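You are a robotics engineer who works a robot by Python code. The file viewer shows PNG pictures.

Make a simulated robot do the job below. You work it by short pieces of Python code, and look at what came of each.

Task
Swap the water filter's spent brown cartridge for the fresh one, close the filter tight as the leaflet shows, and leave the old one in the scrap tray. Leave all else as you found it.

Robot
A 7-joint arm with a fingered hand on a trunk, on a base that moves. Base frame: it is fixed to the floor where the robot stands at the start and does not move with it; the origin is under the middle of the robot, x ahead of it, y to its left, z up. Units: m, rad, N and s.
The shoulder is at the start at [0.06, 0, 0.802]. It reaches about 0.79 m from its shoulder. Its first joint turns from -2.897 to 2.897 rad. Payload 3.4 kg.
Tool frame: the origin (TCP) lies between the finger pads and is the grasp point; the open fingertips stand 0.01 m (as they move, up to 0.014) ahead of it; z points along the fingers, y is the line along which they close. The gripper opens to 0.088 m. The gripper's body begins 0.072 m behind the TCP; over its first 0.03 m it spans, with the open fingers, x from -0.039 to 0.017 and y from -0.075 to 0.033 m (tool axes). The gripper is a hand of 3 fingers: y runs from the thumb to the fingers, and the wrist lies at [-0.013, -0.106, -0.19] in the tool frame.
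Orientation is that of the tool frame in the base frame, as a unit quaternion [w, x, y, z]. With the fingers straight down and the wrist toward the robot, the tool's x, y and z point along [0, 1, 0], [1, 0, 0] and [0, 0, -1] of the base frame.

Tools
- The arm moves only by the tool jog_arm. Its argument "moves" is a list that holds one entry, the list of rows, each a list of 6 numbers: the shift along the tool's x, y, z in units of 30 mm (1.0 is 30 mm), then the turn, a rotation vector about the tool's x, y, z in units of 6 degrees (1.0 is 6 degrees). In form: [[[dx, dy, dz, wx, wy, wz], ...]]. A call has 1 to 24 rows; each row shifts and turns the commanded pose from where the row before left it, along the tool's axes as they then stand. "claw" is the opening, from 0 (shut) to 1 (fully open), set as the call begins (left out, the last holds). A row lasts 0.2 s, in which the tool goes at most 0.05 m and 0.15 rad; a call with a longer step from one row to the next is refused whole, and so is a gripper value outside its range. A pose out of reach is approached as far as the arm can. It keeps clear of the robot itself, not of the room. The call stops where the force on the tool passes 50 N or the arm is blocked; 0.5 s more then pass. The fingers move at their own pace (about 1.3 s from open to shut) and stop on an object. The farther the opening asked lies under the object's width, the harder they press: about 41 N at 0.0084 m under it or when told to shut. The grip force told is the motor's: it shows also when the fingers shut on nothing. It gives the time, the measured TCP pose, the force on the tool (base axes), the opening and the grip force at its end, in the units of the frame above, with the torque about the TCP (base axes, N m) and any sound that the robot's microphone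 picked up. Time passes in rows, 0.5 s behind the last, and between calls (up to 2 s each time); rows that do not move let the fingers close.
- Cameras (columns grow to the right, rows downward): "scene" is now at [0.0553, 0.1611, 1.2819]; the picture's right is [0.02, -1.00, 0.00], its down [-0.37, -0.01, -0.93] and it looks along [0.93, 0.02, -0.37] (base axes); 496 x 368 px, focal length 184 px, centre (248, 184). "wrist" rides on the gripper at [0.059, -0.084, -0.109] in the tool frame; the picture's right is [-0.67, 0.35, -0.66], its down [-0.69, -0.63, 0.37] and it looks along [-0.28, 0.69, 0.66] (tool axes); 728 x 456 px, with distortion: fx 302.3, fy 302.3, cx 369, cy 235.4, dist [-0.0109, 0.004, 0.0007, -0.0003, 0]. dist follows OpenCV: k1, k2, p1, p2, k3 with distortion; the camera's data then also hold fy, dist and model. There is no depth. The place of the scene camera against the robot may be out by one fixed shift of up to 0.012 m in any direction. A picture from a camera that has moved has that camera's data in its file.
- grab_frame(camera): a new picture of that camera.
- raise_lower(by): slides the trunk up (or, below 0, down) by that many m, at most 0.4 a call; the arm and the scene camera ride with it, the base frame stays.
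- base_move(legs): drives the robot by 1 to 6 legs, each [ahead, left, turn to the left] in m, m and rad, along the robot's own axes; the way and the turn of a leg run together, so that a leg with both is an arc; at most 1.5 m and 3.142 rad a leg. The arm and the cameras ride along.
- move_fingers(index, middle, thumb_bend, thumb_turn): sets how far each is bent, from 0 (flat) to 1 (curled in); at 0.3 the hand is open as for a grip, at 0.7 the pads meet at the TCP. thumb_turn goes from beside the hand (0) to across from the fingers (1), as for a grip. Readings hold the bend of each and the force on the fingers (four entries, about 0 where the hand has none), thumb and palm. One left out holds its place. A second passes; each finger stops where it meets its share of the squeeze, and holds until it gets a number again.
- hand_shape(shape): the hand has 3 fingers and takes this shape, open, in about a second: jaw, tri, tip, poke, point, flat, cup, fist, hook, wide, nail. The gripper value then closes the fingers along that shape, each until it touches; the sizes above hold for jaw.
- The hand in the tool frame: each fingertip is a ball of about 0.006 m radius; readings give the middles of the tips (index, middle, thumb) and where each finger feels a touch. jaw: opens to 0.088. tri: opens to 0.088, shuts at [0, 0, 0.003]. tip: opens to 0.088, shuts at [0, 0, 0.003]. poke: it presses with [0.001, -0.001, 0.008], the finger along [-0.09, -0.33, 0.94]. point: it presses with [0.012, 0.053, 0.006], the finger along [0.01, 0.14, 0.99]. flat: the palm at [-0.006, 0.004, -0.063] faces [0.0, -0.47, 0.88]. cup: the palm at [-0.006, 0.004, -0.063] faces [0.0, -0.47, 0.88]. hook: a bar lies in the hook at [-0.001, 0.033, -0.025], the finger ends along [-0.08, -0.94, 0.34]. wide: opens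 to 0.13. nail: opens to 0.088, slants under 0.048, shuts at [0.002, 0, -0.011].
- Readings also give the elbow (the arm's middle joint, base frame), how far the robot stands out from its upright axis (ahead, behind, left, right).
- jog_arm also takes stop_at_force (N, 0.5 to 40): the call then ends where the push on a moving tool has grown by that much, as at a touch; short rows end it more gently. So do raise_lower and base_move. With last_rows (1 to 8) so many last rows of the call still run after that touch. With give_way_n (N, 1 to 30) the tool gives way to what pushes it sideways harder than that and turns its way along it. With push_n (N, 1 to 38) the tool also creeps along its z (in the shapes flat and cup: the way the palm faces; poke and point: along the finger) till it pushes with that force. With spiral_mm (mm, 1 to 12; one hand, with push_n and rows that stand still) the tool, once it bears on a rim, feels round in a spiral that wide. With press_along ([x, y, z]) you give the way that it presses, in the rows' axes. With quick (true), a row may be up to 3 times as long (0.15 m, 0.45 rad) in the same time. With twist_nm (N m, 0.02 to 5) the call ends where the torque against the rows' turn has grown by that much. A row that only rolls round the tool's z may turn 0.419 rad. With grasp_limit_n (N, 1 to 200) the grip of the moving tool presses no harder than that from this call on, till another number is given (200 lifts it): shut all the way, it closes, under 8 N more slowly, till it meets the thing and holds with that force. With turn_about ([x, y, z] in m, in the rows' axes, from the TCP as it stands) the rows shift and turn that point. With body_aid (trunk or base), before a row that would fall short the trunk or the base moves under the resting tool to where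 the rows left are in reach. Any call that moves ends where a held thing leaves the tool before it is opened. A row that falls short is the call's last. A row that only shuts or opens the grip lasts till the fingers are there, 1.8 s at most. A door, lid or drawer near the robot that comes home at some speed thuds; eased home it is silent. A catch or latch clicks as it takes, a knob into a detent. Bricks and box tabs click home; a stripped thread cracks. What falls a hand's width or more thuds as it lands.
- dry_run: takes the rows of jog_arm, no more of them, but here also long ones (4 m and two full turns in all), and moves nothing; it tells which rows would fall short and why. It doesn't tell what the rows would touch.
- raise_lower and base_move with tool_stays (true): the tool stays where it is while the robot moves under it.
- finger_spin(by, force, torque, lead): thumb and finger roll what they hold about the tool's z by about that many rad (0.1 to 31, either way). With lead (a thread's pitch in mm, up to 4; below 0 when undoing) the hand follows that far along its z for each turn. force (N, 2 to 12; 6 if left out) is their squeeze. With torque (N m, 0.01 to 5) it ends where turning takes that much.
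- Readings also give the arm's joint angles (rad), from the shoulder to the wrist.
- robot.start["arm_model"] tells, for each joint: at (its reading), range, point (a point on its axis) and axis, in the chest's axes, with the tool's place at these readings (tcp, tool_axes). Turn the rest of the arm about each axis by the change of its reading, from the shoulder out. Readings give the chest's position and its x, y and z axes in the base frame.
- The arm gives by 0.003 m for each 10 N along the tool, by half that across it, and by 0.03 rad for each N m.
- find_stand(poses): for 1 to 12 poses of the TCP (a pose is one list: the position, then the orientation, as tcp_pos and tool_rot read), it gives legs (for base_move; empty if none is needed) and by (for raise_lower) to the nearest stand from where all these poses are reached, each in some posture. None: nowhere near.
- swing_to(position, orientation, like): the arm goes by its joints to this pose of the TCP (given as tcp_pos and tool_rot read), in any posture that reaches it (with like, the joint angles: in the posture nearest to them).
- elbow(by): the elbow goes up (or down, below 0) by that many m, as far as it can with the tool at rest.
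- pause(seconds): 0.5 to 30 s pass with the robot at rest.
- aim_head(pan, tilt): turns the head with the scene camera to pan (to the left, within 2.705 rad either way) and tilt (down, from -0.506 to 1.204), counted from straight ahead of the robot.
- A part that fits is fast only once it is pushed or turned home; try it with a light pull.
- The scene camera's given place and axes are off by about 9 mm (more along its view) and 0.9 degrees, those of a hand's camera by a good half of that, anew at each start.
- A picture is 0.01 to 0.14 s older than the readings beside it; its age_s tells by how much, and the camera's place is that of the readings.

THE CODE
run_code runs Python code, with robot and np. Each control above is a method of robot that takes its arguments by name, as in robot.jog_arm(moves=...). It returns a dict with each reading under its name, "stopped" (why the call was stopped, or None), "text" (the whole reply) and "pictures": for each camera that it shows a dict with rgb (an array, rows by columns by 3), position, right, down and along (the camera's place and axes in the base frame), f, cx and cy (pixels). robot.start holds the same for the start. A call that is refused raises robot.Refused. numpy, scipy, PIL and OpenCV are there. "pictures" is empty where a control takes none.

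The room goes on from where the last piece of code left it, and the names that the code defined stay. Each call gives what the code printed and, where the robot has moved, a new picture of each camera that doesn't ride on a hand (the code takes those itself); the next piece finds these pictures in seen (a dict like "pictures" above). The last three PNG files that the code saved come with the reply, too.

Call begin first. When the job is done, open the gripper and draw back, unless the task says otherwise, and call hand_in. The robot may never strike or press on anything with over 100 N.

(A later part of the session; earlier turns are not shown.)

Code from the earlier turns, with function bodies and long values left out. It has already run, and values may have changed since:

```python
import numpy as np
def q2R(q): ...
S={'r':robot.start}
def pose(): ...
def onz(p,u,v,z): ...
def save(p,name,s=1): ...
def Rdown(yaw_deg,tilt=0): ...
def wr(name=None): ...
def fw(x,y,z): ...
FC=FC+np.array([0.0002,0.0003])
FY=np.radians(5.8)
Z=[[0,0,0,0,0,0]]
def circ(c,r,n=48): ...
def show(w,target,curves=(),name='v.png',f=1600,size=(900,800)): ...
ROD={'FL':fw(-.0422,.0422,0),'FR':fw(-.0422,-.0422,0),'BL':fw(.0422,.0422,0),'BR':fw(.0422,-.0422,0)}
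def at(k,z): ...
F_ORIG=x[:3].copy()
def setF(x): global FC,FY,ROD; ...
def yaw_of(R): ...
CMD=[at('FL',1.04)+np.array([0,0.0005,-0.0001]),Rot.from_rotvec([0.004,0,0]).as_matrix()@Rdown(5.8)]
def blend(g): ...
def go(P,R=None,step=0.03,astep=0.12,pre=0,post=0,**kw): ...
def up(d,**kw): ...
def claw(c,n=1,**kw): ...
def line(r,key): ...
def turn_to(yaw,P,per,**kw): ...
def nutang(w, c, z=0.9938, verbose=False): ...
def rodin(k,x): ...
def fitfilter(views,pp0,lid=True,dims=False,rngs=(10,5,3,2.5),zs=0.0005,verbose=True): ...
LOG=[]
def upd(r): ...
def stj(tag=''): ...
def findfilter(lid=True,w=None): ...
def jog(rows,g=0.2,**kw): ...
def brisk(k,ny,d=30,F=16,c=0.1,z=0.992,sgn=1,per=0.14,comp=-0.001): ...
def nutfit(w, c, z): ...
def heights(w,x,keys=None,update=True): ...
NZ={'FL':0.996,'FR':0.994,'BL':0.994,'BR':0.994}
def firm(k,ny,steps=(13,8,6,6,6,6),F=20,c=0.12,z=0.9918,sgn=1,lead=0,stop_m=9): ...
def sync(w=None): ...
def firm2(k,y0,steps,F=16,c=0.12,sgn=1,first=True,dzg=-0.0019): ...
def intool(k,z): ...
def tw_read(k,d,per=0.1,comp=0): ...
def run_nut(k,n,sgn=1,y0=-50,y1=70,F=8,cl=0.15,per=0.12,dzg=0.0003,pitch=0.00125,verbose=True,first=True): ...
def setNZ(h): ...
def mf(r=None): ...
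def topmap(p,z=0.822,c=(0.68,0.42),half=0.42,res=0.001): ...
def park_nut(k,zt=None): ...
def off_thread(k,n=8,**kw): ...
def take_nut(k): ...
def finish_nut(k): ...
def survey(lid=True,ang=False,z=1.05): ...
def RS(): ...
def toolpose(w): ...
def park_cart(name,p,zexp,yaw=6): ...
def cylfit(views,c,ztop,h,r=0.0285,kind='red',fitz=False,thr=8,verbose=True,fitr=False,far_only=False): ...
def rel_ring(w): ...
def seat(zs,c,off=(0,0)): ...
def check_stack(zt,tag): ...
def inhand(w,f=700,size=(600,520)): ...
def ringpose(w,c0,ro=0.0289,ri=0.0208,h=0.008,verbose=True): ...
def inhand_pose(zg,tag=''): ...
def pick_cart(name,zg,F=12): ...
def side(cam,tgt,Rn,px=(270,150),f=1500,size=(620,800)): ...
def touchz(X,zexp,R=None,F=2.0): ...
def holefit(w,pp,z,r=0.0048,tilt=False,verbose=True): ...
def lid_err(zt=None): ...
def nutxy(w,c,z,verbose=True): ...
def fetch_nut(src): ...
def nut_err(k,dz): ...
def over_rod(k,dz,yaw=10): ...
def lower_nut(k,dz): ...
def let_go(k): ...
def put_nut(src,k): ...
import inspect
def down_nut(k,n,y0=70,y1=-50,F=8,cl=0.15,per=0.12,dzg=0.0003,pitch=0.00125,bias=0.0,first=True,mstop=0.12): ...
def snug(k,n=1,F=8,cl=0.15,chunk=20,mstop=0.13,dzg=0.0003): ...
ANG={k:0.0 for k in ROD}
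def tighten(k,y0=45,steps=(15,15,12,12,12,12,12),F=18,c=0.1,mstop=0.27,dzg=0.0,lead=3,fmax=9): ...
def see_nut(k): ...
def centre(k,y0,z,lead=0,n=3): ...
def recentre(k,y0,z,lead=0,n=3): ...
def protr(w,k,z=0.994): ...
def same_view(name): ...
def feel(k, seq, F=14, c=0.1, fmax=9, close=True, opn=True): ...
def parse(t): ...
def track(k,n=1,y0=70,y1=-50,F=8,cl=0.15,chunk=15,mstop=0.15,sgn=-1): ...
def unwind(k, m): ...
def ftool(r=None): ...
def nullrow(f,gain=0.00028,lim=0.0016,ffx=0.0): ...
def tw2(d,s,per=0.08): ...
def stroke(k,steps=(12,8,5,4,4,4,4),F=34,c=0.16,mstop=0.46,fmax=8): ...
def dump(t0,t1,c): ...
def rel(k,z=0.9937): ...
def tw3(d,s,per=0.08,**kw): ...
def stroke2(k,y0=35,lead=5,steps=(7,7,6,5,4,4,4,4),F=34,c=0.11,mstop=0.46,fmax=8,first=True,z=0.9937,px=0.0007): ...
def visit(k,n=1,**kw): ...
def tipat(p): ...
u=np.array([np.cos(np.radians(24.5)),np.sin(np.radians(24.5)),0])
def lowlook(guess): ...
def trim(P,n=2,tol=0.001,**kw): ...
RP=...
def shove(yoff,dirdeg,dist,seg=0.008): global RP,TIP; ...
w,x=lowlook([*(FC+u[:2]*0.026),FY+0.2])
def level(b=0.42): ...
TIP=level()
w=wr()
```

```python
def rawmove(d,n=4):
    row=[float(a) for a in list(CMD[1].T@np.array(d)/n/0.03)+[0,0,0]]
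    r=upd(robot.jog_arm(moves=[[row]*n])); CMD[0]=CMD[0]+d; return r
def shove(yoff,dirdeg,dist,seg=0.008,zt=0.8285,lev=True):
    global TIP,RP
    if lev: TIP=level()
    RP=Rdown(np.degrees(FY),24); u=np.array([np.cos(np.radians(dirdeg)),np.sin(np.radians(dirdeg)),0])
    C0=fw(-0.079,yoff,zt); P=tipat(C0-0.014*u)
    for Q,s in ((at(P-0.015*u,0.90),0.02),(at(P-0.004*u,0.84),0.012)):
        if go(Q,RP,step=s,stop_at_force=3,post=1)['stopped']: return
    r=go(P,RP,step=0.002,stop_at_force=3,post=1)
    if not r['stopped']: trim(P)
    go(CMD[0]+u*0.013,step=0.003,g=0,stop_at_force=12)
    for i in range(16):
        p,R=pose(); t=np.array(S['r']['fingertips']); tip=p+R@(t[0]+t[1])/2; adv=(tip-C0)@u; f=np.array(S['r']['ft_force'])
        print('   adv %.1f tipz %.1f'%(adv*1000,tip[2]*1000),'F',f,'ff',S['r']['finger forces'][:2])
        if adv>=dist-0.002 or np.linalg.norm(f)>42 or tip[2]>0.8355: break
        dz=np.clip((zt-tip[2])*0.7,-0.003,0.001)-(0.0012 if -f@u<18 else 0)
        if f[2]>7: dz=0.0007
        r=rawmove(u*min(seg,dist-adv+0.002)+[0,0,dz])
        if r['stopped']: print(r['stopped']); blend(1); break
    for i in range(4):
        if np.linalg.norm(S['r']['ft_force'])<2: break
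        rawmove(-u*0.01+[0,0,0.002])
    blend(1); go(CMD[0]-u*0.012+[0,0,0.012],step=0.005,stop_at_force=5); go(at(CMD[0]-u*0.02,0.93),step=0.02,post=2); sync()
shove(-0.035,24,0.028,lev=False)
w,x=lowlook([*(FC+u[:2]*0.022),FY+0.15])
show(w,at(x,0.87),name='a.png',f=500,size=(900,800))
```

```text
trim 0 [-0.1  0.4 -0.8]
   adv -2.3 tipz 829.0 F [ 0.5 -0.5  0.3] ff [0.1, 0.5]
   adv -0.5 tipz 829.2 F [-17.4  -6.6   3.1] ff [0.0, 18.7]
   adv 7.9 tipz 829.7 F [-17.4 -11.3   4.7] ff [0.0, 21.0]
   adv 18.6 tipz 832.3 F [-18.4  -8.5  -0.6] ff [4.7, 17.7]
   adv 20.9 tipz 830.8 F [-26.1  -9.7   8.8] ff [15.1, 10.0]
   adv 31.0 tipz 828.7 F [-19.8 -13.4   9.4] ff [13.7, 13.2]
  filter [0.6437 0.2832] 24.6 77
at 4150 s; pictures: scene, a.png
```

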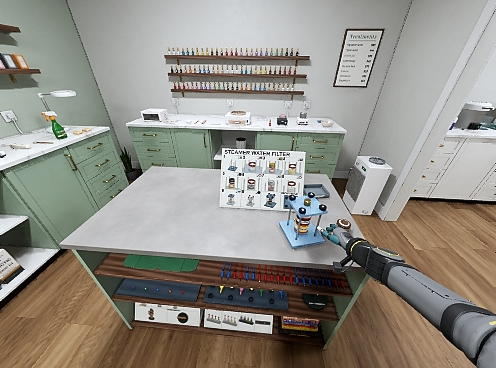

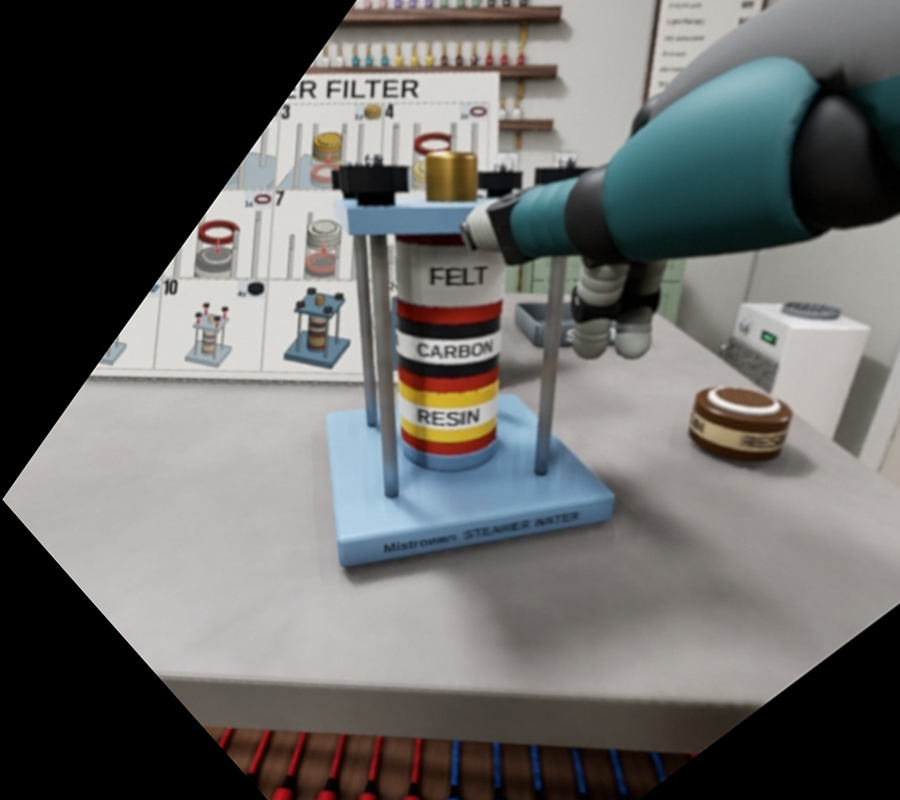

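```python
setF(x[:3])
shove(0.028,21,0.043)
w,x=lowlook([0.676,0.295,np.radians(9)]); print('from first',((x[:2]-F_ORIG[:2])*1000).round(1),round(np.degrees(x[2]-F_ORIG[2]),1))
show(w,at(x,0.87),name='a.png',f=500,size=(900,800))
```

```text
tips [[4.7, 37.2, 4.5], [-8.9, 37.0, 1.9], [41.1, 41.1, -35.8]] [0.42, 0.42, 0.75, 0.14]
  trim 1 [-0.8  0.4  0.4]
   adv -1.9 tipz 828.6 F [-4.  -1.9  1.6] ff [0.0, 3.8]
   adv 0.4 tipz 831.5 F [-20.6  -8.9   4.5] ff [2.0, 23.2]
   adv 6.7 tipz 832.8 F [-23.2  -9.5   9.8] ff [1.8, 26.0]
   adv 17.6 tipz 829.2 F [-24.5  -5.4   6.5] ff [0.0, 25.4]
   adv 24.2 tipz 832.0 F [-25.9  -2.9   3.8] ff [0.1, 25.6]
   adv 33.0 tipz 829.9 F [-27.3  -7.3   8.6] ff [0.0, 30.6]
   adv 40.8 tipz 831.1 F [-22.6  -6.9   9.7] ff [0.1, 25.8]
   adv 46.6 tipz 830.6 F [-21.7 -13.4   7.3] ff [0.0, 28.8]
  filter [0.6861 0.2946] 15.8 70
from first [ 7.3 -2. ] 8.8
at 4183 s; pictures: scene, a.png
```

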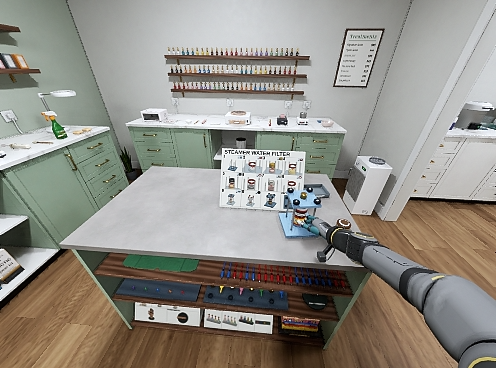

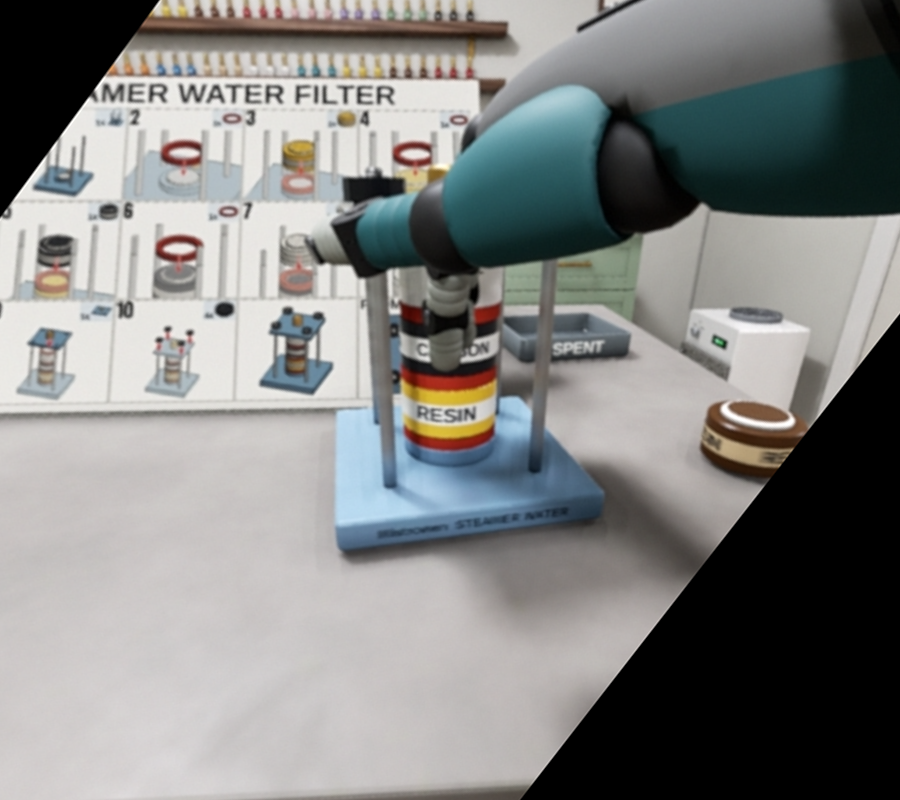

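```python
setF(x[:3])
go([0.47,0.27,0.99],step=0.025); go([0.44,0.25,1.09],Rdown(12),step=0.025)
upd(robot.hand_shape(shape='tip')); claw(0.45,3); print(S['r']['fingertips'],S['r']['bend'])
r=upd(robot.base_move(legs=[[0.172,0,0]])); blend(1); sync(); stj('base'); print(r['robot x, y, heading'])
w,x=survey(ang=True); heights(w,x); stj('survey')
show(w,fw(0,0,0.95),name='a.png',f=700,size=(900,800))
```

```text
(off cmd by [ 3.  -0.5  3.2] )
[[-0.0004, 0.0256, 0.0026], [-0.0074, -0.0044, -0.039], [0.0, -0.0272, 0.0011]] [0.51, 0.93, 0.5, 1.0]
base t 4191.3  p [0.6133, 0.2696, 1.0947] yaw 11.9 F [0.1, -0.4, -0.8] M [0.01, -0.04, 0.01] gap 0.0399 ff [0.1, 0.1, 0.1]
      J [-0.042, -0.22, -0.202, 1.653, 0.129, 1.082, -0.286] chest [0.174, 0.2551, 0.9474] None
[0.1734, 0.251, 0.116]
filter [0.6868 0.2941] 15.1 dz -0.0 inl 70 from first place [ 8. -3.]
  angles {'FL': 20.1, 'FR': 1.8, 'BL': 35.1, 'BR': 11.5}
  heights {'FL': (992.7, 27.5, -1.3, 20.0), 'BR': (994.9, 13.0, 0.9, 45.0), 'FR': (995.2, 1.9, 0.4, 49.0), 'BL': (994.8, 0.2, 1.1, 40.0)}
survey t 4193.1  p [0.6471, 0.2476, 1.0494] yaw 15.8 F [0.8, 0.1, -1.3] M [0.01, -0.03, 0.01] gap 0.0399 ff [0.0, 0.0, 0.1]
      J [-0.037, -0.099, -0.295, 1.682, 0.271, 0.974, -0.513] chest [0.1744, 0.255, 0.9474]  [2.269, -1.396]
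at 4193 s; pictures: scene, a.png
```

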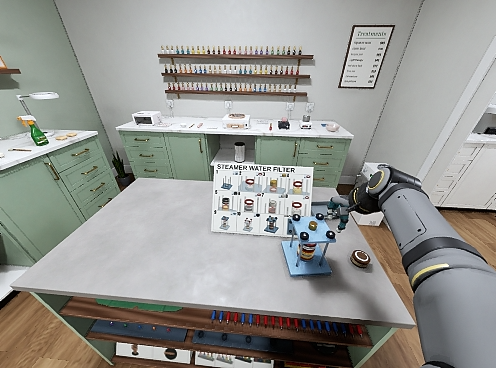

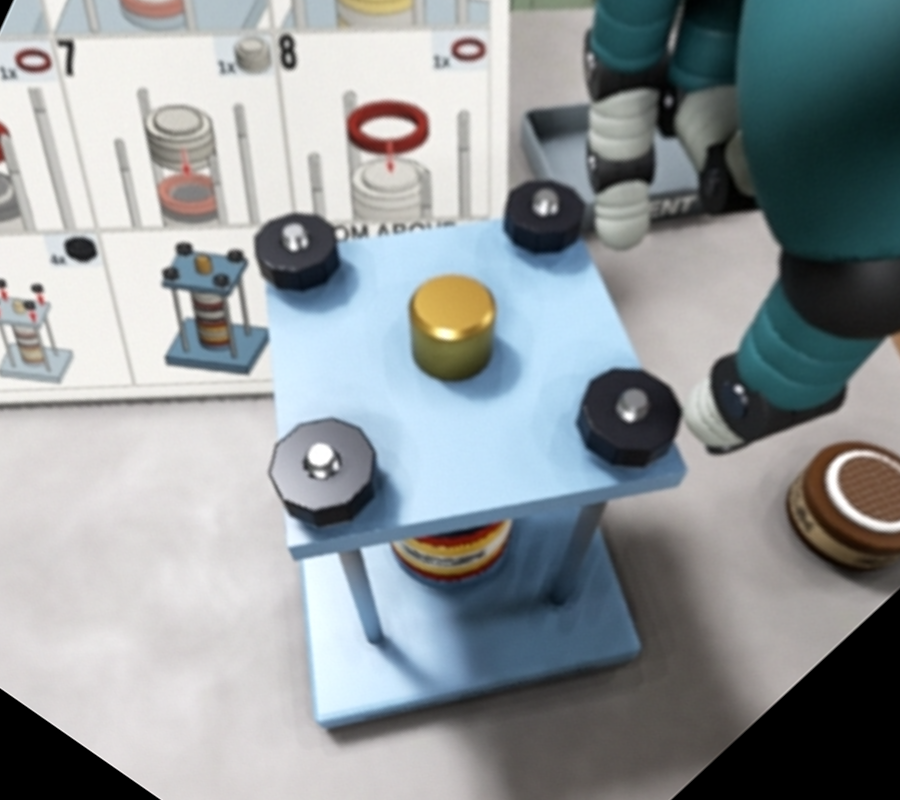

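```python
src=inspect.getsource(stroke2)
src=src.replace("""    if not r['stopped']:
        for i in range(4):""","""    t=r['fingertips']; slipped=bool(r['stopped']) or t[0][1]-t[2][1]<0.024
    if slipped:
        blend(1); go(CMD[0]+[0,0,0.016],step=0.004,stop_at_force=10,g=0)
        r=claw(0.45,2,grasp_limit_n=8); print('    slipped; lifted',r['ft_force']); blend(1); S['slip']=True; return peak
    if not r['stopped']:
        for i in range(4):""").replace("s=np.clip(-0.6*(p-[px if i else px/2,0,0]),-0.0012,0.0012)*[1,0.5,0.4]","s=np.clip(-0.4*(p-[px if i else px/2,0,0]),-0.0008,0.0008)*[1,0.5,0.4]").replace("abs(p[0])>0.0032","abs(p[0])>0.004")
exec(src)
def visit(k,n=1,**kw):
    S['slip']=False
    for i in range(n):
        pk=stroke2(k,first=i==0,**kw)
        if S['slip'] or pk>=kw.get('mstop',0.46) or S['r']['stopped'] or np.linalg.norm(S['r']['ft_force'])>3 or np.linalg.norm(CMD[0][:2]-ROD[k][:2])>0.005: break
    up(0.025,step=0.01); w,x=survey(ang=True); return w,x
KW=dict(lead=6,F=28,c=0.12,steps=(10,8,5,4,3,3,3,3),mstop=0.47,px=0.001)
w,x=visit('FR',1,**KW)
```

```text
FR pre [[-1.1, 0.3, 1.1], [0.9, -0.4, -2.0], [-0.4, 0.6, -0.5], [0.1, 0.1, 0.8]] lead 6.0
    span 33.4 ['85 M0.07 N26 F2,1 p1.0 x-2.7', '86 M0.20 N27 F2,2 p1.3 x-3.9', '87 M0.36 N28 F4,3 p1.0 x-3.9', '86 M0.50 N30 F5,3 p1.2 x-4.4'] 
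  (off cmd by [-0.9  2.1  4.1] )
  (off cmd by [-2.7 -6.2  4.5] )
    -> angle None depth 86.0 unwound to -0.03 F [-9.3, -14.5, 4.9]
  (off cmd by [-0.1 -0.2 -5.5] )
  (off cmd by [ 0.7  1.5 -4.6] )
  (off cmd by [-0.1  0.7 -5.9] )
  (off cmd by [-0.1  0.7 -5.9] )
filter [0.6886 0.275 ] 9.34 dz -11.1 inl 23 from first place [ 10. -22.]
  angles {'FL': None, 'FR': None, 'BL': 2.2, 'BR': None}
  resync [ 0.3  0.6 -5. ]
at 4216 s; pictures: scene
```

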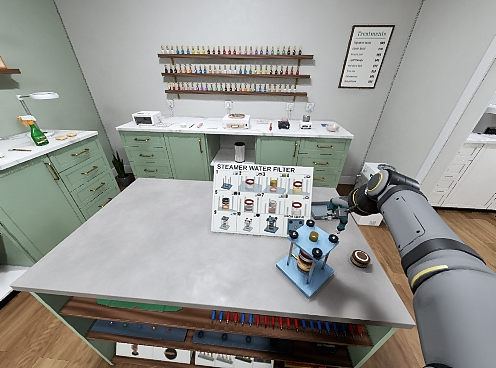

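```python
for t in LOG[-12:]:
    d=parse(t); print(d['time_s'],d['tcp_pos'],'yaw %.0f'%yaw_of(q2R(d['tool_rot'])),d['bend'],d['finger forces'][0],d['finger forces'][4],d['ft_force'],d['moment'][2],d['fingertips'][0],d['fingertips'][2])
w=wr(); show(w,[0.67,0.28,0.92],name='a.png',f=600,size=(900,800))
```

```text
4203.3 [0.6573, 0.2437, 0.9926] yaw 32 [0.6, 1.0, 0.6, 1.0] 27.3 25.9 [-0.2, 1.8, 0.5] 0.07 [0.0017, 0.0163, 0.0032] [-0.0027, -0.0171, 0.0014]
4204.3 [0.6573, 0.2441, 0.9926] yaw 24 [0.61, 1.0, 0.6, 1.0] 28.9 27.4 [1.0, 2.5, -0.7] 0.2 [0.0013, 0.0159, 0.0029] [-0.0039, -0.0159, 0.002]
4205.1 [0.6572, 0.2439, 0.9925] yaw 19 [0.61, 1.0, 0.6, 1.0] 32.4 27.8 [1.2, 4.4, 0.3] 0.36 [0.0013, 0.0159, 0.0029] [-0.0039, -0.0159, 0.002]
4205.7 [0.6572, 0.2442, 0.9926] yaw 15 [0.61, 1.0, 0.6, 1.0] 35.8 29.9 [2.1, 5.4, 0.2] 0.5 [0.0013, 0.0159, 0.0029] [-0.0044, -0.0168, 0.0023]
4206.5 [0.6572, 0.2437, 0.9927] yaw 23 [0.6, 1.0, 0.6, 1.0] 32.9 28.8 [2.5, 4.2, 0.0] 0.52 [-0.0007, 0.0159, 0.0032] [-0.0009, -0.0171, 0.0016]
4207.4 [0.6619, 0.25, 0.9942] yaw 26 [0.58, 0.94, 0.81, 1.0] 0.0 15.2 [9.5, 12.1, 1.2] -0.03 [0.0003, 0.0159, 0.0051] [0.0102, 0.0065, -0.0035]
4208.2 [0.661, 0.2521, 0.9983] yaw 26 [0.64, 0.93, 0.63, 1.0] 0.0 13.4 [8.6, 15.9, 8.6] -0.11 [0.0006, 0.0107, 0.003] [0.001, -0.0092, 0.0007]
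4212.2 [0.6592, 0.2438, 0.9987] yaw 26 [0.51, 0.93, 0.53, 0.99] 0.1 15.5 [-9.3, -14.5, 4.9] 0.22 [-0.0008, 0.0258, 0.0041] [0.0017, -0.0272, 0.0021]
4213.4 [0.658, 0.2441, 1.0185] yaw 26 [0.51, 0.93, 0.57, 1.0] 0.0 0.0 [0.1, 0.9, -0.1] 0.01 [-0.0008, 0.0258, 0.0041] [0.0018, -0.0212, 0.0025]
4214.3 [0.6588, 0.2458, 1.0304] yaw 26 [0.51, 0.93, 0.53, 1.0] 0.0 0.0 [0.3, 0.8, -0.5] 0.0 [-0.0008, 0.0258, 0.0041] [-0.0002, -0.0257, 0.0021]
4215.6 [0.6476, 0.248, 1.0441] yaw 15 [0.51, 0.93, 0.53, 1.0] 0.1 0.0 [-0.7, 0.1, 0.2] 0.01 [-0.0008, 0.0258, 0.0041] [-0.0002, -0.0257, 0.0021]
4215.9 [0.6476, 0.248, 1.0441] yaw 15 [0.51, 0.93, 0.53, 1.0] 0.1 0.1 [0.1, 0.4, -0.2] 0.0 [-0.0008, 0.0258, 0.0041] [-0.0002, -0.0257, 0.0021]
at 4216 s; pictures: a.png
```

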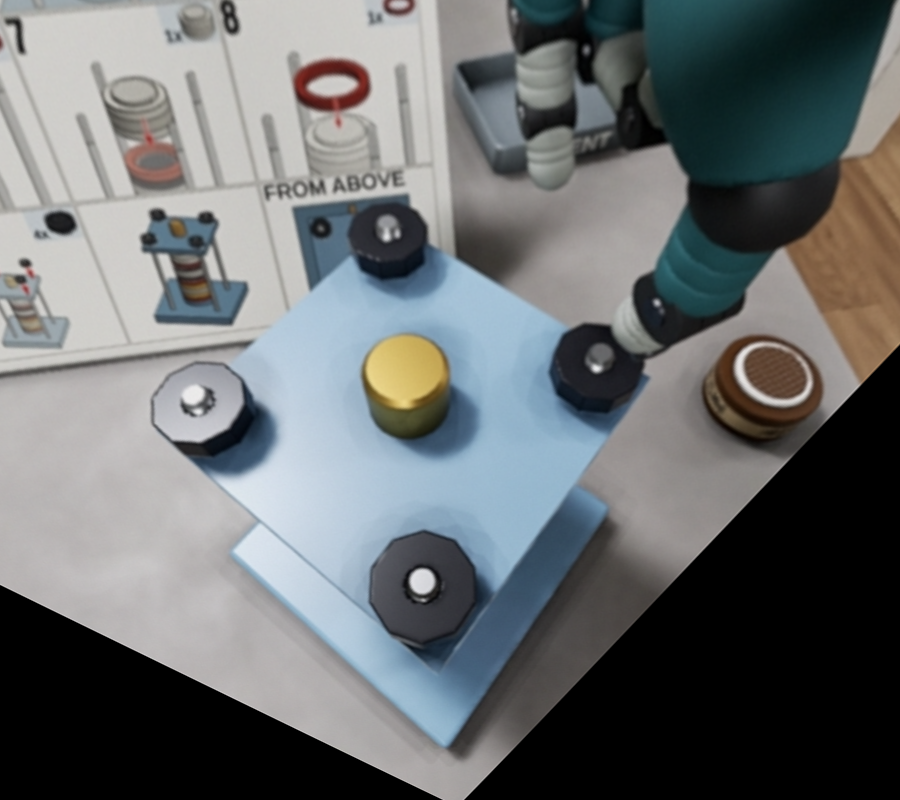

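```python
v=show(w,[0.67,0.28,0.92],name=None,f=600,size=(900,800))
N=[onz(v,*uv,0.998) for uv in [(196,398),(388,228),(599,355),(423,582)]]; print(np.round(N,3)); c=np.mean(N,0)
d=N[1]-N[0]; yaw=np.arctan2(d[1],d[0]); print(c,np.degrees(yaw))
x=fitfilter([w],[c[0],c[1],yaw],lid=True,rngs=(14,8,5,3,2.5),verbose=False); print(x[:4],np.degrees(x[2]),S['inl']); setF(x[:3])
go([0.58,0.28,1.10],Rdown(0,10),post=2)
w=wr(); show(w,at(FC,0.9),name='a.png',f=700,size=(900,800))
```

```text
[[0.632 0.354 0.998]
 [0.694 0.3   0.998]
 [0.641 0.237 0.998]
 [0.578 0.291 0.998]]
[0.63653186 0.29540464 0.998     ] -41.075953160596505
[ 6.38838816e-01  2.95821362e-01 -7.09402820e-01 -1.90405950e-04] -40.64578754126487 71
at 4217 s; pictures: scene, a.png
```

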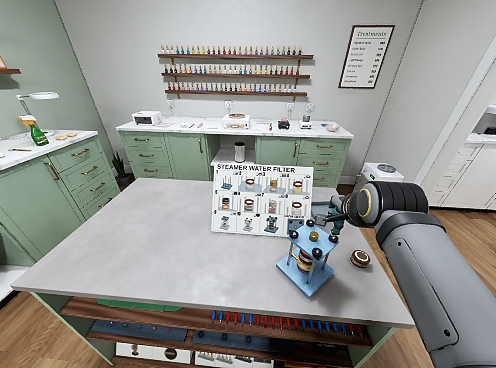

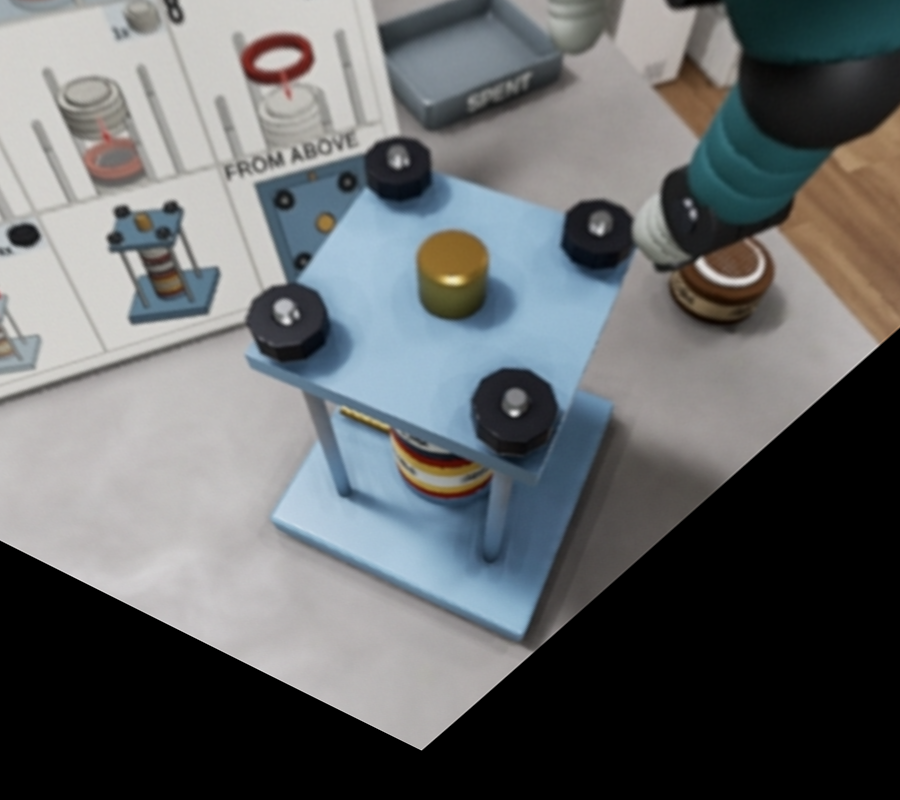

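```python
setF(np.array([x[0],x[1],x[2]+np.pi/2])); print(np.degrees(FY),{k:ROD[k][:2].round(4) for k in ROD})
def survey(lid=True,ang=True,z=1.05,yaw=8):
    if CMD[0][2]<z-0.02: go(at(CMD[0],z-0.015),step=0.012)
    c,s=np.cos(np.radians(yaw)),np.sin(np.radians(yaw))
    go([FC[0]-0.05*c+0.035*s,FC[1]-0.05*s-0.035*c,z],Rdown(yaw),post=4)
    w=wr(); x=fitfilter([w],[*FC,FY],lid=lid,rngs=(8,5,3,2.5),verbose=False); inl=S['inl']
    if inl<55 or np.linalg.norm(x[:2]-FC)>0.03: w,x=findfilter(lid,w); inl=S['inl']
    else:
        moved=np.linalg.norm(x[:2]-FC)>0.002 or abs(x[2]-FY)>0.01
        old=np.r_[FC,FY]; setF(old+(1 if moved else 0.5)*(x[:3]-old))
        print('filter',x[:2].round(4),np.degrees(x[2]).round(2),'dz',round(x[3]*1000,1),'inl',inl,'MOVED' if moved else '','from first',((x[:2]-F_ORIG[:2])*1000).round(0))
    A={}
    for k in ROD:
        try: a=nutang(w,rodin(k,x),NZ[k]+x[3])
        except Exception: a=None
        A[k]=None if a is None else float(a[0])
    print('  angles',A); S['A']=A; sync(w); return w,x
w,x=survey(); stj('survey')
show(w,fw(0,0,0.97),[circ(at(k,0.994),0.013) for k in ROD],name='a.png',f=900,size=(900,800))
```

```text
49.35421245873513 {'FL': array([0.5793, 0.2913]), 'FR': array([0.6434, 0.2363]), 'BL': array([0.6343, 0.3553]), 'BR': array([0.6983, 0.3004])}
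filter [0.6385 0.2957] 49.29 dz 0.0 inl 96  from first [-40.  -1.]
  angles {'FL': 20.5, 'FR': 33.0, 'BL': 34.5, 'BR': 12.3}
survey t 4218.6  p [0.5935, 0.2539, 1.0502] yaw 8.0 F  [0.3, -0.17, -0.43] M [0.0, -0.01, 0.04] gap 0.0383 ff [0.0, 0.0, 0.1]
      J [-0.019, -0.333, -0.201, 1.892, 0.077, 0.948, -0.246] chest [0.1744, 0.255, 0.9477]  [2.094, -1.745]
at 4219 s; pictures: scene, a.png
```

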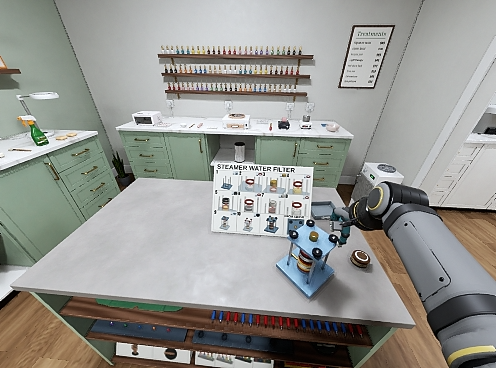

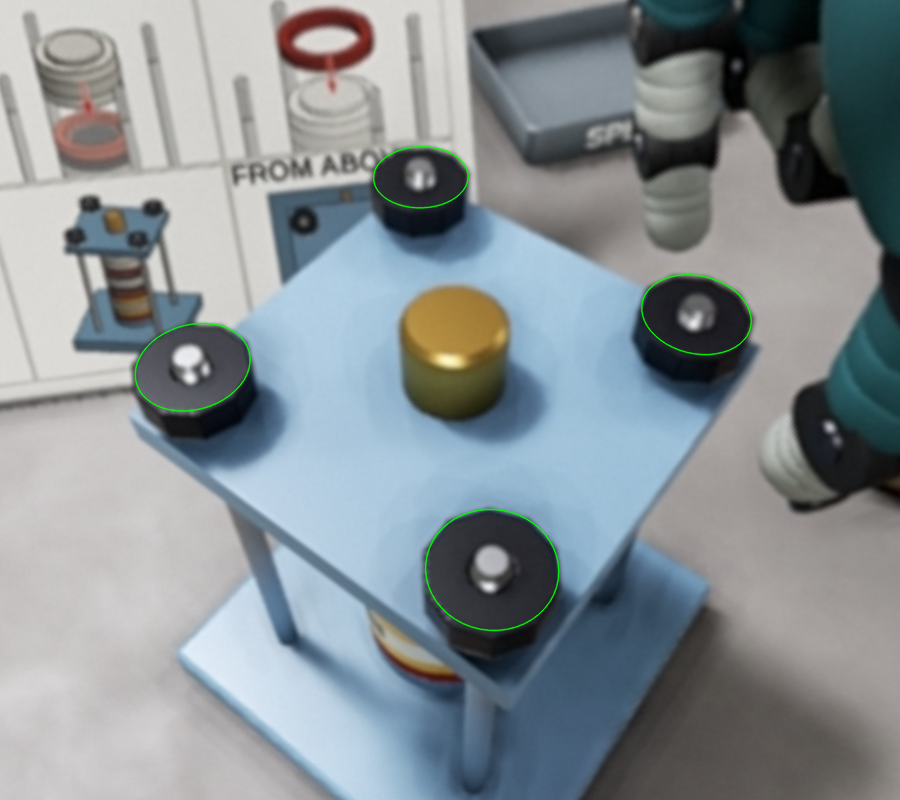

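```python
def stroke3(k,sg=-1,y0=35,lead=6,steps=(10,8,5,4,3,3,3),F=27,c=0.125,mstop=0.45,fmax=8,first=True,z=0.9937,px=0.0008,xstop=-0.0005,goal=None):
    a=S['A'][k] or 0; fl=lambda a,y: y+((np.degrees(FY)+a+18-sg*lead-y+18)%36-18)
    yaw=fl(a,y0)
    if first:
        go(at(k,max(CMD[0][2],z+0.025)),Rdown(yaw-sg*20),step=0.025,claw=0.45); r=go(at(k,z+0.008),step=0.012)
        r=go(at(k,z),step=0.003,stop_at_force=5)
        if r['stopped']: return 0
    else: go(at(k,z),Rdown(yaw-sg*20),step=0.004,astep=0.14,claw=0.45)
    tw3(sg*9,[0,0,0],per=0.1); As=[]; pre=[]
    for i in range(3):
        p,an,y=rel(k,z)
        if an is not None: As.append(a+(an-a+18)%36-18)
        yaw=fl(np.mean(As) if As else a,yaw); d=max(1.0,-sg*(y-yaw)/(3-i))
        tw3(sg*d,np.clip(-0.65*p,-0.003,0.003))
    p,an,y=rel(k,z)
    if an is not None: As.append(a+(an-a+18)%36-18)
    last=np.mean(As)%36 if As else a; S['A'][k]=last
    print('  ',k,'start ang %.1f'%last,len(As),'p',(p*1000).round(1),'yaw %.0f'%y,'J2',S['r']['joint angles'][1])
    if abs(p[0])>0.0018 or abs(p[2])>0.002: print('   off centre'); return 0
    r=claw(c,2,grasp_limit_n=8)
    if F>8: r=claw(c,1,grasp_limit_n=F)
    t=r['fingertips']; span0=t[0][1]-t[2][1]; out=[]; peak=0; m=0; tmin=0
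    if not r['stopped'] and span0>0.027:
      p,_,_=rel(k,z)
      for i,d in enumerate(steps):
        s=np.clip(-0.4*(p-[-sg*(px if i else px/2),0,0]),-0.0008,0.0008)*[1,0.5,0.4]
        r=tw3(sg*d,s); t=r['fingertips']; span=t[0][1]-t[2][1]
        m=-sg*r['moment'][2]; peak=max(peak,m); tx=-sg*t[2][0]; tmin=min(tmin,tx); f=ftool()
        end=r['stopped'] or np.linalg.norm(f)>fmax or span<max(0.025,span0-0.0045) or m>=mstop or (sg<0 and m>0.24 and tx>max(tmin+0.0025,xstop)) or (peak>0.25 and m<0.5*peak) or i==len(steps)-1
        a=None
        if not end:
            p,a,_=rel(k,z)
            if a is not None: ANG[k]+=-sg*((-sg*(last-a)+8)%36-8); last=a
        out.append('%.0f%s M%.2f F%.0f,%.0f x%.1f'%(ANG[k],'?'*(a is None),m,f[0],f[1],t[2][0]*1000)+(line(r,'sound') or ''))
        if end or abs(p[0])>0.004 or (goal is not None and -sg*(ANG[k]-goal)>=0): break
    print('    ',out,r['stopped'] or '')
    t=r['fingertips']
    if r['stopped'] or t[0][1]-t[2][1]<0.024:
        blend(1); go(CMD[0]+[0,0,0.016],step=0.004,stop_at_force=10,g=0)
        r=claw(0.45,2,grasp_limit_n=8); print('    slipped; lifted',r['ft_force']); blend(1); S['slip']=True; return peak
    r=jog(Z,g=0,claw=0.45)
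    p,a,_=rel(k,z); CMD[0]=at(k,z)+pose()[1]@p
    if a is not None: ANG[k]+=-sg*((-sg*(last-a)+12)%36-12); S['A'][k]=a
    print('    -> angle',a,'depth',round(ANG[k],1),'p',(p*1000).round(1),'F',r['ft_force'],'thumb',r['fingertips'][2]); return peak
def visit(k,n=1,**kw):
    S['slip']=False; sg=kw.get('sg',-1)
    for i in range(n):
        pk=stroke3(k,first=i==0,**kw)
        if S['slip'] or pk>=kw.get('mstop',0.45) or S['r']['stopped'] or np.linalg.norm(S['r']['ft_force'])>3 or np.linalg.norm(CMD[0][:2]-ROD[k][:2])>0.005 or (kw.get('goal') is not None and -sg*(ANG[k]-kw['goal'])>=0): break
    up(0.025,step=0.01); w,x=survey(); print({k:round(float(v)) for k,v in ANG.items()}); return w,x
ANG['BL']=62
w,x=visit('BL',1,sg=1,y0=-5,steps=(10,8,6,6,6,6,6,6),mstop=0.48)
```

```text
BL start ang 34.8 4 p [ 0.2 -0.6 -0.8] yaw -12 J2 -0.138
     ['63 M0.12 F-3,0 x4.0', '55 M0.17 F-3,-1 x4.0', '43 M0.14 F-1,-1 x0.5', '34 M0.13 F-0,1 x0.5', '29 M0.17 F1,2 x0.5', '20 M0.11 F3,2 x-1.3', '11 M0.11 F2,3 x-1.8', '11? M0.11 F2,6 x-1.8'] 
    -> angle 20.1 depth 4.7 p [ 0.3 -0.9 -0.7] F [0.7, -0.1, 1.2] thumb [-0.0007, -0.0271, 0.0023]
filter [0.6391 0.2962] 49.26 dz 0.1 inl 93  from first [-40.  -0.]
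  angles {'FL': 20.8, 'FR': 31.7, 'BL': 22.8, 'BR': 12.3}
{'FL': 88, 'FR': 86, 'BL': 5, 'BR': 57}
at 4242 s; pictures: scene
```

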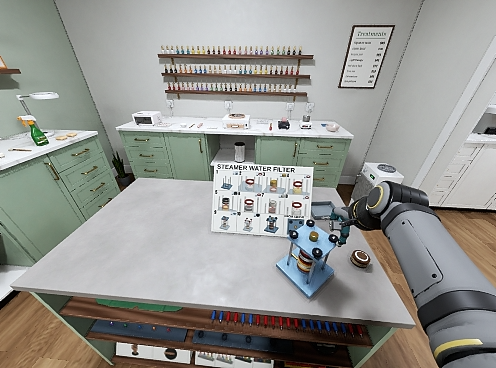

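```python
ANG['BL']=3; NZ['BL']=0.9941
track('BL',1,y0=55,y1=-35,F=12,cl=0.14,sgn=1,mstop=0.25); w,x=survey()
print(ANG)
w,x=visit('FR',2,sg=-1,F=18,c=0.15,steps=(10,8,8,8,8,8,8),mstop=0.3,lead=4)
```

```text
BL NZ 994.4 ang 27.7 ['3:-0.05', '-11:-0.06', '-28:-0.05', '-45:-0.05', '-60:-0.03', '-74:-0.06'] 
  open ang 27.2
filter [0.639  0.2956] 49.34 dz -0.3 inl 97  from first [-40.  -1.]
  angles {'FL': 21.4, 'FR': 33.0, 'BL': 29.8, 'BR': 12.6}
{'FL': 88, 'FR': np.float64(86.05), 'BL': np.float64(-73.89999999999999), 'BR': np.float64(57.15)}
   FR start ang 35.7 4 p [ 0.4 -0.4 -0.4] yaw 34 J2 -0.017
  (off cmd by [2.1 3.5 0.7] )
     ['92 M0.04 F-0,0 x-2.5', '92? M0.04 F0,1 x0.7', '92? M0.12 F4,1 x0.7', '112 M0.13 F3,1 x0.7', '112? M0.14 F4,2 x0.7', '112? M0.22 F7,-0 x-0.5', '112? M0.12 F3,-2 x0.4'] 
    -> angle None depth 112.4 p [-1.5 -1.2 -0. ] F [0.2, 1.0, 0.1] thumb [0.0001, -0.0269, 0.003]
   FR start ang 2.1 4 p [-0.5 -0.2 -0.7] yaw 37 J2 0.0
  (off cmd by [ 1.3  4.4 -1. ] )
     ['112? M0.12 F2,2 x-3.2', '112 M0.22 F2,2 x-3.2', '112 M0.23 F4,1 x2.1', '112? M0.18 F9,-0 x7.3'] 
    -> angle None depth 112.5 p [ 2.5 -0.5 -0.8] F [-0.1, 0.1, 0.4] thumb [-0.0002, -0.0267, 0.002]
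  (off cmd by [-1.9 -4.5 -0.9] )
  (off cmd by [-1.  -3.8 -1.8] )
filter [0.6397 0.2914] 46.38 dz 0.4 inl 91 MOVED from first [-39.  -5.]
  angles {'FL': 20.2, 'FR': 3.9, 'BL': 29.7, 'BR': 11.5}
  resync [-0.2 -3.4 -1.4]
{'FL': 88, 'FR': 112, 'BL': -74, 'BR': 57}
at 4297 s; pictures: scene
```

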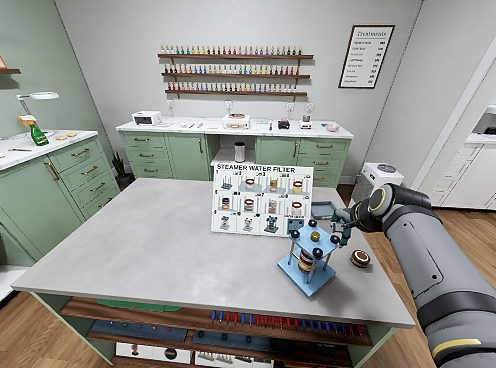

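```python
ANG['FR']=86; S['A']['FR']=2.5; NZ['FR']=0.9939
track('FR',1,y0=65,y1=-55,F=10,cl=0.15,sgn=1,mstop=0.25); w,x=survey()
a=S['A']['FR']; print('FR angle',a,'depth',86-(112+((a-2.5-112+18)%36-18)))
ANG['FR']=86-(112+((a-2.5-112+18)%36-18))
ANG['BL']=-76; NZ['BL']=0.9944
track('BL',3,y0=65,y1=-55,F=12,cl=0.14,mstop=0.2); w,x=survey(); print(ANG)
```

```text
FR NZ 994.3 ang 9.0 ['85:-0.09', '65:-0.08', '43:-0.05', '30:-0.05', '16:-0.04', '1:-0.04', '-14:-0.07', '-28:-0.08'] 
  open ang 9.4
filter [0.6395 0.2919] 46.46 dz -0.9 inl 91  from first [-39.  -5.]
  angles {'FL': 20.4, 'FR': 10.0, 'BL': 28.5, 'BR': 11.9}
FR angle 10.0 depth -29.5
  BL NZ 994.0 ang 26.5 ['-66:0.02', '-50:0.03', '-35:0.01', '-21:0.04', '-5:0.04', '8:0.07', '23:0.04', '34:0.09'] 
  BL NZ 993.7 ang 20.0 ['45:0.06', '58:0.14', '70:0.17', '86:0.15', '89:0.09', '88:0.15', '101:0.20', '112:0.18'] 
  BL NZ 993.7 ang 18.6 ['114:0.06', '114:0.21'] 
  open ang 19.1
filter [0.6397 0.2919] 46.41 dz -0.2 inl 95  from first [-39.  -5.]
  angles {'FL': 21.1, 'FR': 9.4, 'BL': 20.7, 'BR': 12.3}
{'FL': 88, 'FR': -29.5, 'BL': np.float64(113.89999999999999), 'BR': np.float64(57.15)}
at 4362 s; pictures: scene
```

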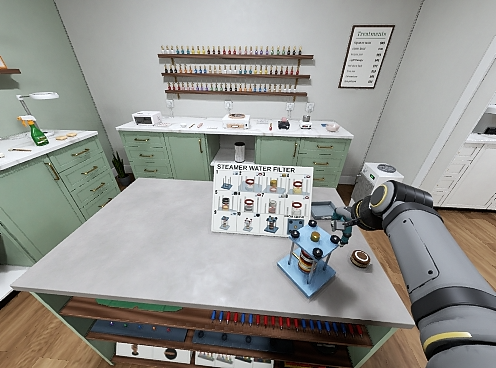

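```python
NZ['FR']=0.9943
track('FR',1,y0=65,y1=-10,F=10,cl=0.15,sgn=1,mstop=0.25); w,x=survey()
a=S['A']['FR']; ANG['FR']=86-(184+((a-2.5-184+18)%36-18)); print('FR',ANG['FR'])
ANG['BL']=113; NZ['BL']=0.9937
track('BL',2,y0=65,y1=-55,F=14,cl=0.14,mstop=0.23,chunk=12); w,x=survey(); print(ANG)
```

```text
FR NZ 994.5 ang 34.7 ['-30:-0.03', '-37:-0.10', '-58:-0.14', '-76:-0.10', '-91:-0.04'] 
  open ang 32.9
filter [0.6391 0.2917] 46.37 dz 0.1 inl 90  from first [-40.  -5.]
  angles {'FL': 21.3, 'FR': 34.2, 'BL': 20.9, 'BR': 12.1}
FR -89.69999999999999
  BL NZ 993.6 ang 21.7 ['116:0.07', '115:0.12', '124:0.18', '139:0.19', '148:0.25'] 
  open ang 21.2
  (off cmd by [-0.7  0.7  4.6] )
filter [0.6398 0.2924] 46.34 dz 0.4 inl 92  from first [-39.  -4.]
  angles {'FL': 20.6, 'FR': 33.9, 'BL': 22.8, 'BR': 11.8}
  resync [-0.6  0.1  3.1]
{'FL': 88, 'FR': -89.69999999999999, 'BL': np.float64(148.20000000000002), 'BR': np.float64(57.15)}
at 4395 s; pictures: scene
```

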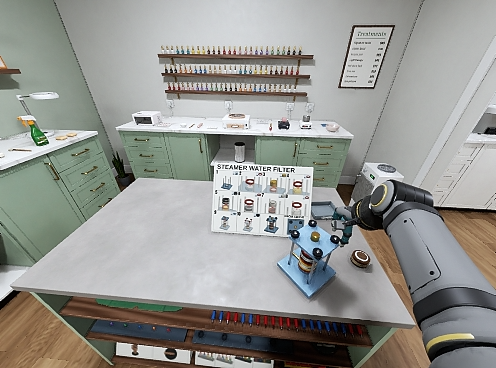

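```python
ANG['BL']=147
w,x=visit('BL',2,sg=-1,F=25,c=0.13,steps=(10,8,6,5,5,5,5),mstop=0.36,lead=6,z=0.9934)
```

```text
BL start ang 21.1 4 p [-0.2  0.7 -0.2] yaw 19 J2 -0.134
     ['146 M0.08 F1,2 x-3.8', '147 M0.22 F3,1 x-3.8', '156 M0.23 F2,-0 x-2.0', '163 M0.23 F1,3 x-0.3', '163? M0.30 F-0,1 x0.2'] 
    -> angle 0.1 depth 168.0 p [ 0.5 -0.8 -1.2] F [1.1, 0.1, 0.2] thumb [-0.0004, -0.0263, 0.0025]
   BL start ang 1.3 4 p [-0.6  0.3  0.2] yaw 35 J2 -0.084
     ['168 M0.04 F-2,1 x-2.2', '169 M0.18 F2,1 x-2.2', '170 M0.32 F2,1 x-3.4', '170? M0.42 F4,3 x-3.4'] 
    -> angle 32.8 depth 172.6 p [ 0.9 -0.6 -0.7] F [0.2, 0.3, -0.4] thumb [0.0, -0.0268, 0.003]
  (off cmd by [-2.9 -3.3 -2.2] )
filter [0.6397 0.2915] 46.31 dz -0.6 inl 90  from first [-39.  -5.]
  angles {'FL': 19.9, 'FR': 34.0, 'BL': 33.3, 'BR': 11.0}
  resync [-1.9 -2.7 -1.6]
{'FL': 88, 'FR': -90, 'BL': 173, 'BR': 57}
at 4430 s; pictures: scene
```

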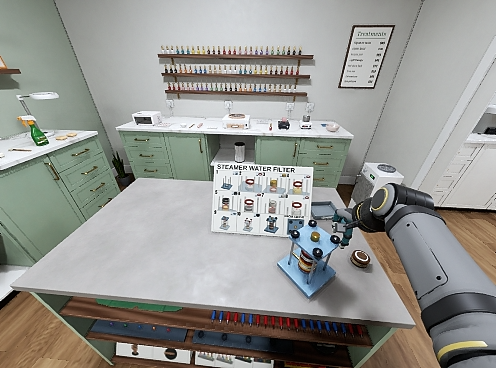

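```python
def to_depth(k,goal,F=9,cl=0.15,mstop=0.22,fast=False):
    # light strokes until the nut is at depth 'goal' (deg); counts by hand turn, snaps to the surveyed angle
    y0,y1=YR[k]; a0=S['A'][k]; d0=ANG[k]; sg=-1 if goal>d0 else 1; left=abs(goal-d0); est=0; first=True; ms=[]
    zf=lambda d: 0.9942-0.00125*d/360+0.0002
    while left>4:
        s=min(y0-y1,left+5); a=(y0+y1)/2-sg*s/2; b=a+sg*s; d=d0-sg*est
        if first: go(at(k,max(CMD[0][2],zf(d)+0.025)),Rdown(a),step=0.025,astep=0.14,claw=0.42); go(at(k,zf(d)),step=0.008); first=False
        else: turn_to(a,at(k,zf(d)),0.149,pre=1,claw=0.42)
        claw(cl,1,grasp_limit_n=F); n=int(np.ceil(s/(120 if fast else 40))); bad=False
        for j in range(n):
            r=turn_to(a+sg*s*(j+1)/n,at(k,zf(d-sg*s*(j+1)/n)),0.12,g=0); t=r['fingertips']; ms.append('%.0f:%.2f'%(d-sg*(s*(j+1)/n-5),r['moment'][2]))
            if r['stopped'] or np.linalg.norm(r['ft_force'])>9 or t[0][1]-t[2][1]<0.026 or abs(r['moment'][2])>mstop: bad=True; s=s*(j+1)/n; ms.append('F%s'%r['ft_force']); break
        est+=s-5; left-=s-5
        if bad: break
    claw(0.45,1); up(0.025,step=0.012); NZ[k]=zf(d0-sg*est)-0.0002; w,x=survey(); a1=S['A'][k]
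    turned=est if a1 is None else est+((sg*(a1-a0)-est+20)%36-20)
    ANG[k]=d0-sg*turned; print(' ',k,ms,'est %.0f seen %.0f'%(est,turned),{k:round(float(v)) for k,v in ANG.items()})
YR={'FL':(55,-45),'FR':(65,-55),'BL':(60,-55),'BR':(60,-50)}
w,x=visit('FL',1,sg=1,y0=-5,steps=(10,8,8,8,8,8,8,8),mstop=0.48)
w,x=visit('BR',1,sg=1,y0=-5,steps=(10,8,8,8,8,8,8,8),mstop=0.48)
```

```text
FL start ang 20.4 4 p [ 0.   0.2 -0.4] yaw 7 J2 -0.405
     ['86 M0.08 F-1,3 x3.2', '85 M0.21 F-4,2 x4.7', '81 M0.28 F-3,-1 x4.9', '62 M0.23 F-1,3 x0.7', '51 M0.23 F0,2 x-1.2', '44 M0.17 F3,1 x-1.2', '37 M0.16 F2,3 x0.7', '37? M0.16 F-0,3 x0.7'] 
    -> angle 7.8 depth 28.6 p [-0.  -1.5 -0. ] F [0.6, -0.1, 0.6] thumb [-0.0001, -0.0267, 0.0013]
filter [0.6398 0.2917] 46.38 dz 0.0 inl 95  from first [-39.  -5.]
  angles {'FL': 6.6, 'FR': 33.8, 'BL': 32.9, 'BR': 12.3}
{'FL': 29, 'FR': -90, 'BL': 173, 'BR': 57}
   BR start ang 12.3 0 p [0.8 0.3 0.2] yaw -1 J2 0.052
     ['58 M0.09 F-3,1 x3.0', '58? M0.20 F-6,-0 x5.1', '58? M0.19 F-2,-1 x3.0', '32 M0.17 F1,1 x-0.3', '21 M0.21 F2,2 x-0.3', '9 M0.16 F2,2 x-1.2', '5 M0.15 F4,2 x0.2', '5? M0.13 F4,2 x2.4'] 
    -> angle 29.3 depth 4.2 p [-3.9  1.1  0.8] F [0.7, -0.2, 1.2] thumb [-0.0005, -0.0271, 0.0027]
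  (off cmd by [-4.9 -0.3 -0.8] )
  (off cmd by [-4.2  0.1  0.1] )
  (off cmd by [-5.   0.5  2.9] )
filter [0.6395 0.2926] 46.36 dz -0.2 inl 92  from first [-39.  -4.]
  angles {'FL': 6.4, 'FR': 32.8, 'BL': 32.0, 'BR': 30.2}
  resync [-4.4  0.5  2.6]
{'FL': 29, 'FR': -90, 'BL': 173, 'BR': 4}
at 4478 s; pictures: scene
```

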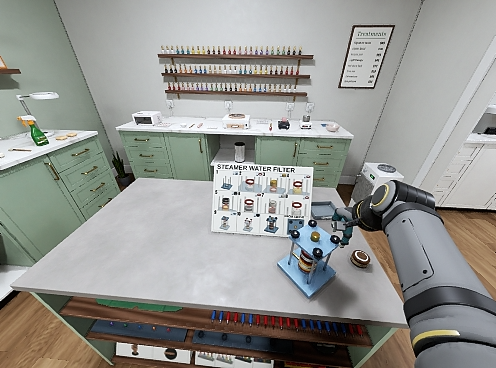

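```python
w,x=visit('BL',1,sg=1,y0=-5,steps=(10,8,8,8,8,8,8,8),mstop=0.48,z=0.9934)
to_depth('BL',-240,F=10,fast=True)
to_depth('FR',-310,fast=True)
```

```text
BL start ang 33.7 4 p [-0.5 -0.3 -1.7] yaw -15 J2 -0.162
  (off cmd by [ 2.2 -3.6  0.5] )
  (off cmd by [ 2.4 -3.7  0.5] )
     ['175 M0.04 F-1,-1 x3.2', '172 M0.21 F-4,2 x4.4', '169 M0.32 F-3,0 x4.9', '160 M0.39 F-4,2 x3.5', '144 M0.31 F-1,1 x0.1', '130 M0.27 F0,1 x-2.8', '123 M0.28 F-1,1 x-2.8', '123? M0.24 F-0,6 x-1.8'] 
    -> angle 16.8 depth 117.4 p [ 0.3  0.1 -0.4] F [-0.3, -0.5, 0.1] thumb [-0.0006, -0.0258, 0.0016]
filter [0.6397 0.2923] 46.3 dz -0.1 inl 89  from first [-39.  -4.]
  angles {'FL': 6.2, 'FR': 33.0, 'BL': 18.3, 'BR': 30.7}
{'FL': 29, 'FR': -90, 'BL': 117, 'BR': 4}
  (off cmd by [-4.2  4.   1.1] )
  (off cmd by [-2.7  1.3  2.8] )
filter [0.6395 0.2915] 46.38 dz 0.1 inl 87  from first [-39.  -5.]
  angles {'FL': 6.2, 'FR': 34.8, 'BL': 20.6, 'BR': 30.5}
  BL ['7:-0.05', 'F[-8.2, 8.8, -0.5]'] est 110 seen 110 {'FL': 29, 'FR': -90, 'BL': 7, 'BR': 4}
filter [0.6394 0.2918] 46.38 dz -0.0 inl 95  from first [-39.  -5.]
  angles {'FL': 6.6, 'FR': 26.5, 'BL': 18.3, 'BR': 30.0}
  FR ['-205:-0.01', '-310:-0.03'] est 220 seen 208 {'FL': 29, 'FR': -297, 'BL': 7, 'BR': 4}
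at 4545 s; pictures: scene
```

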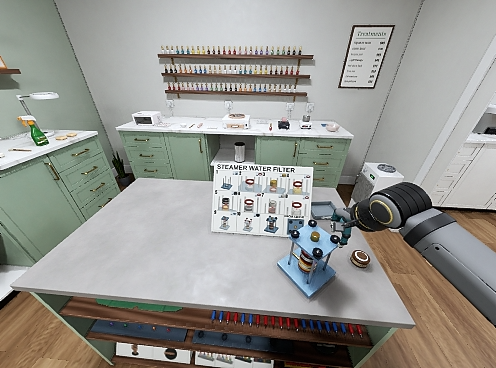

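```python
ANG['BL']=8; YR['BL']=(35,-60); YR['FL']=(45,-50)
to_depth('BL',-240,fast=True)
to_depth('FL',-35,F=14,cl=0.14,mstop=0.3)
to_depth('BR',-45,F=14,cl=0.14,mstop=0.3)
```

```text
filter [0.6396 0.292 ] 46.36 dz 0.3 inl 87  from first [-39.  -5.]
  angles {'FL': 6.2, 'FR': 26.8, 'BL': 9.4, 'BR': 30.0}
  BL ['-82:-0.16', 'F[-7.1, 10.1, -2.2]'] est 90 seen 99 {'FL': 29, 'FR': -297, 'BL': -91, 'BR': 4}
filter [0.6399 0.2862] 51.04 dz -0.1 inl 99 MOVED from first [-39. -10.]
  angles {'FL': 7.7, 'FR': 25.6, 'BL': 10.3, 'BR': 29.5}
  FL ['-1:-0.15', '-35:-0.11', 'F[-10.0, 5.2, 0.2]'] est 64 seen 74 {'FL': -45, 'FR': -297, 'BL': -91, 'BR': 4}
filter [0.6406 0.285 ] 51.04 dz 0.1 inl 94  from first [-38. -12.]
  angles {'FL': 7.3, 'FR': 27.5, 'BL': 12.2, 'BR': 20.8}
  BR ['-18:-0.12', '-45:-0.25'] est 49 seen 63 {'FL': -45, 'FR': -297, 'BL': -91, 'BR': -59}
at 4587 s; pictures: scene
```

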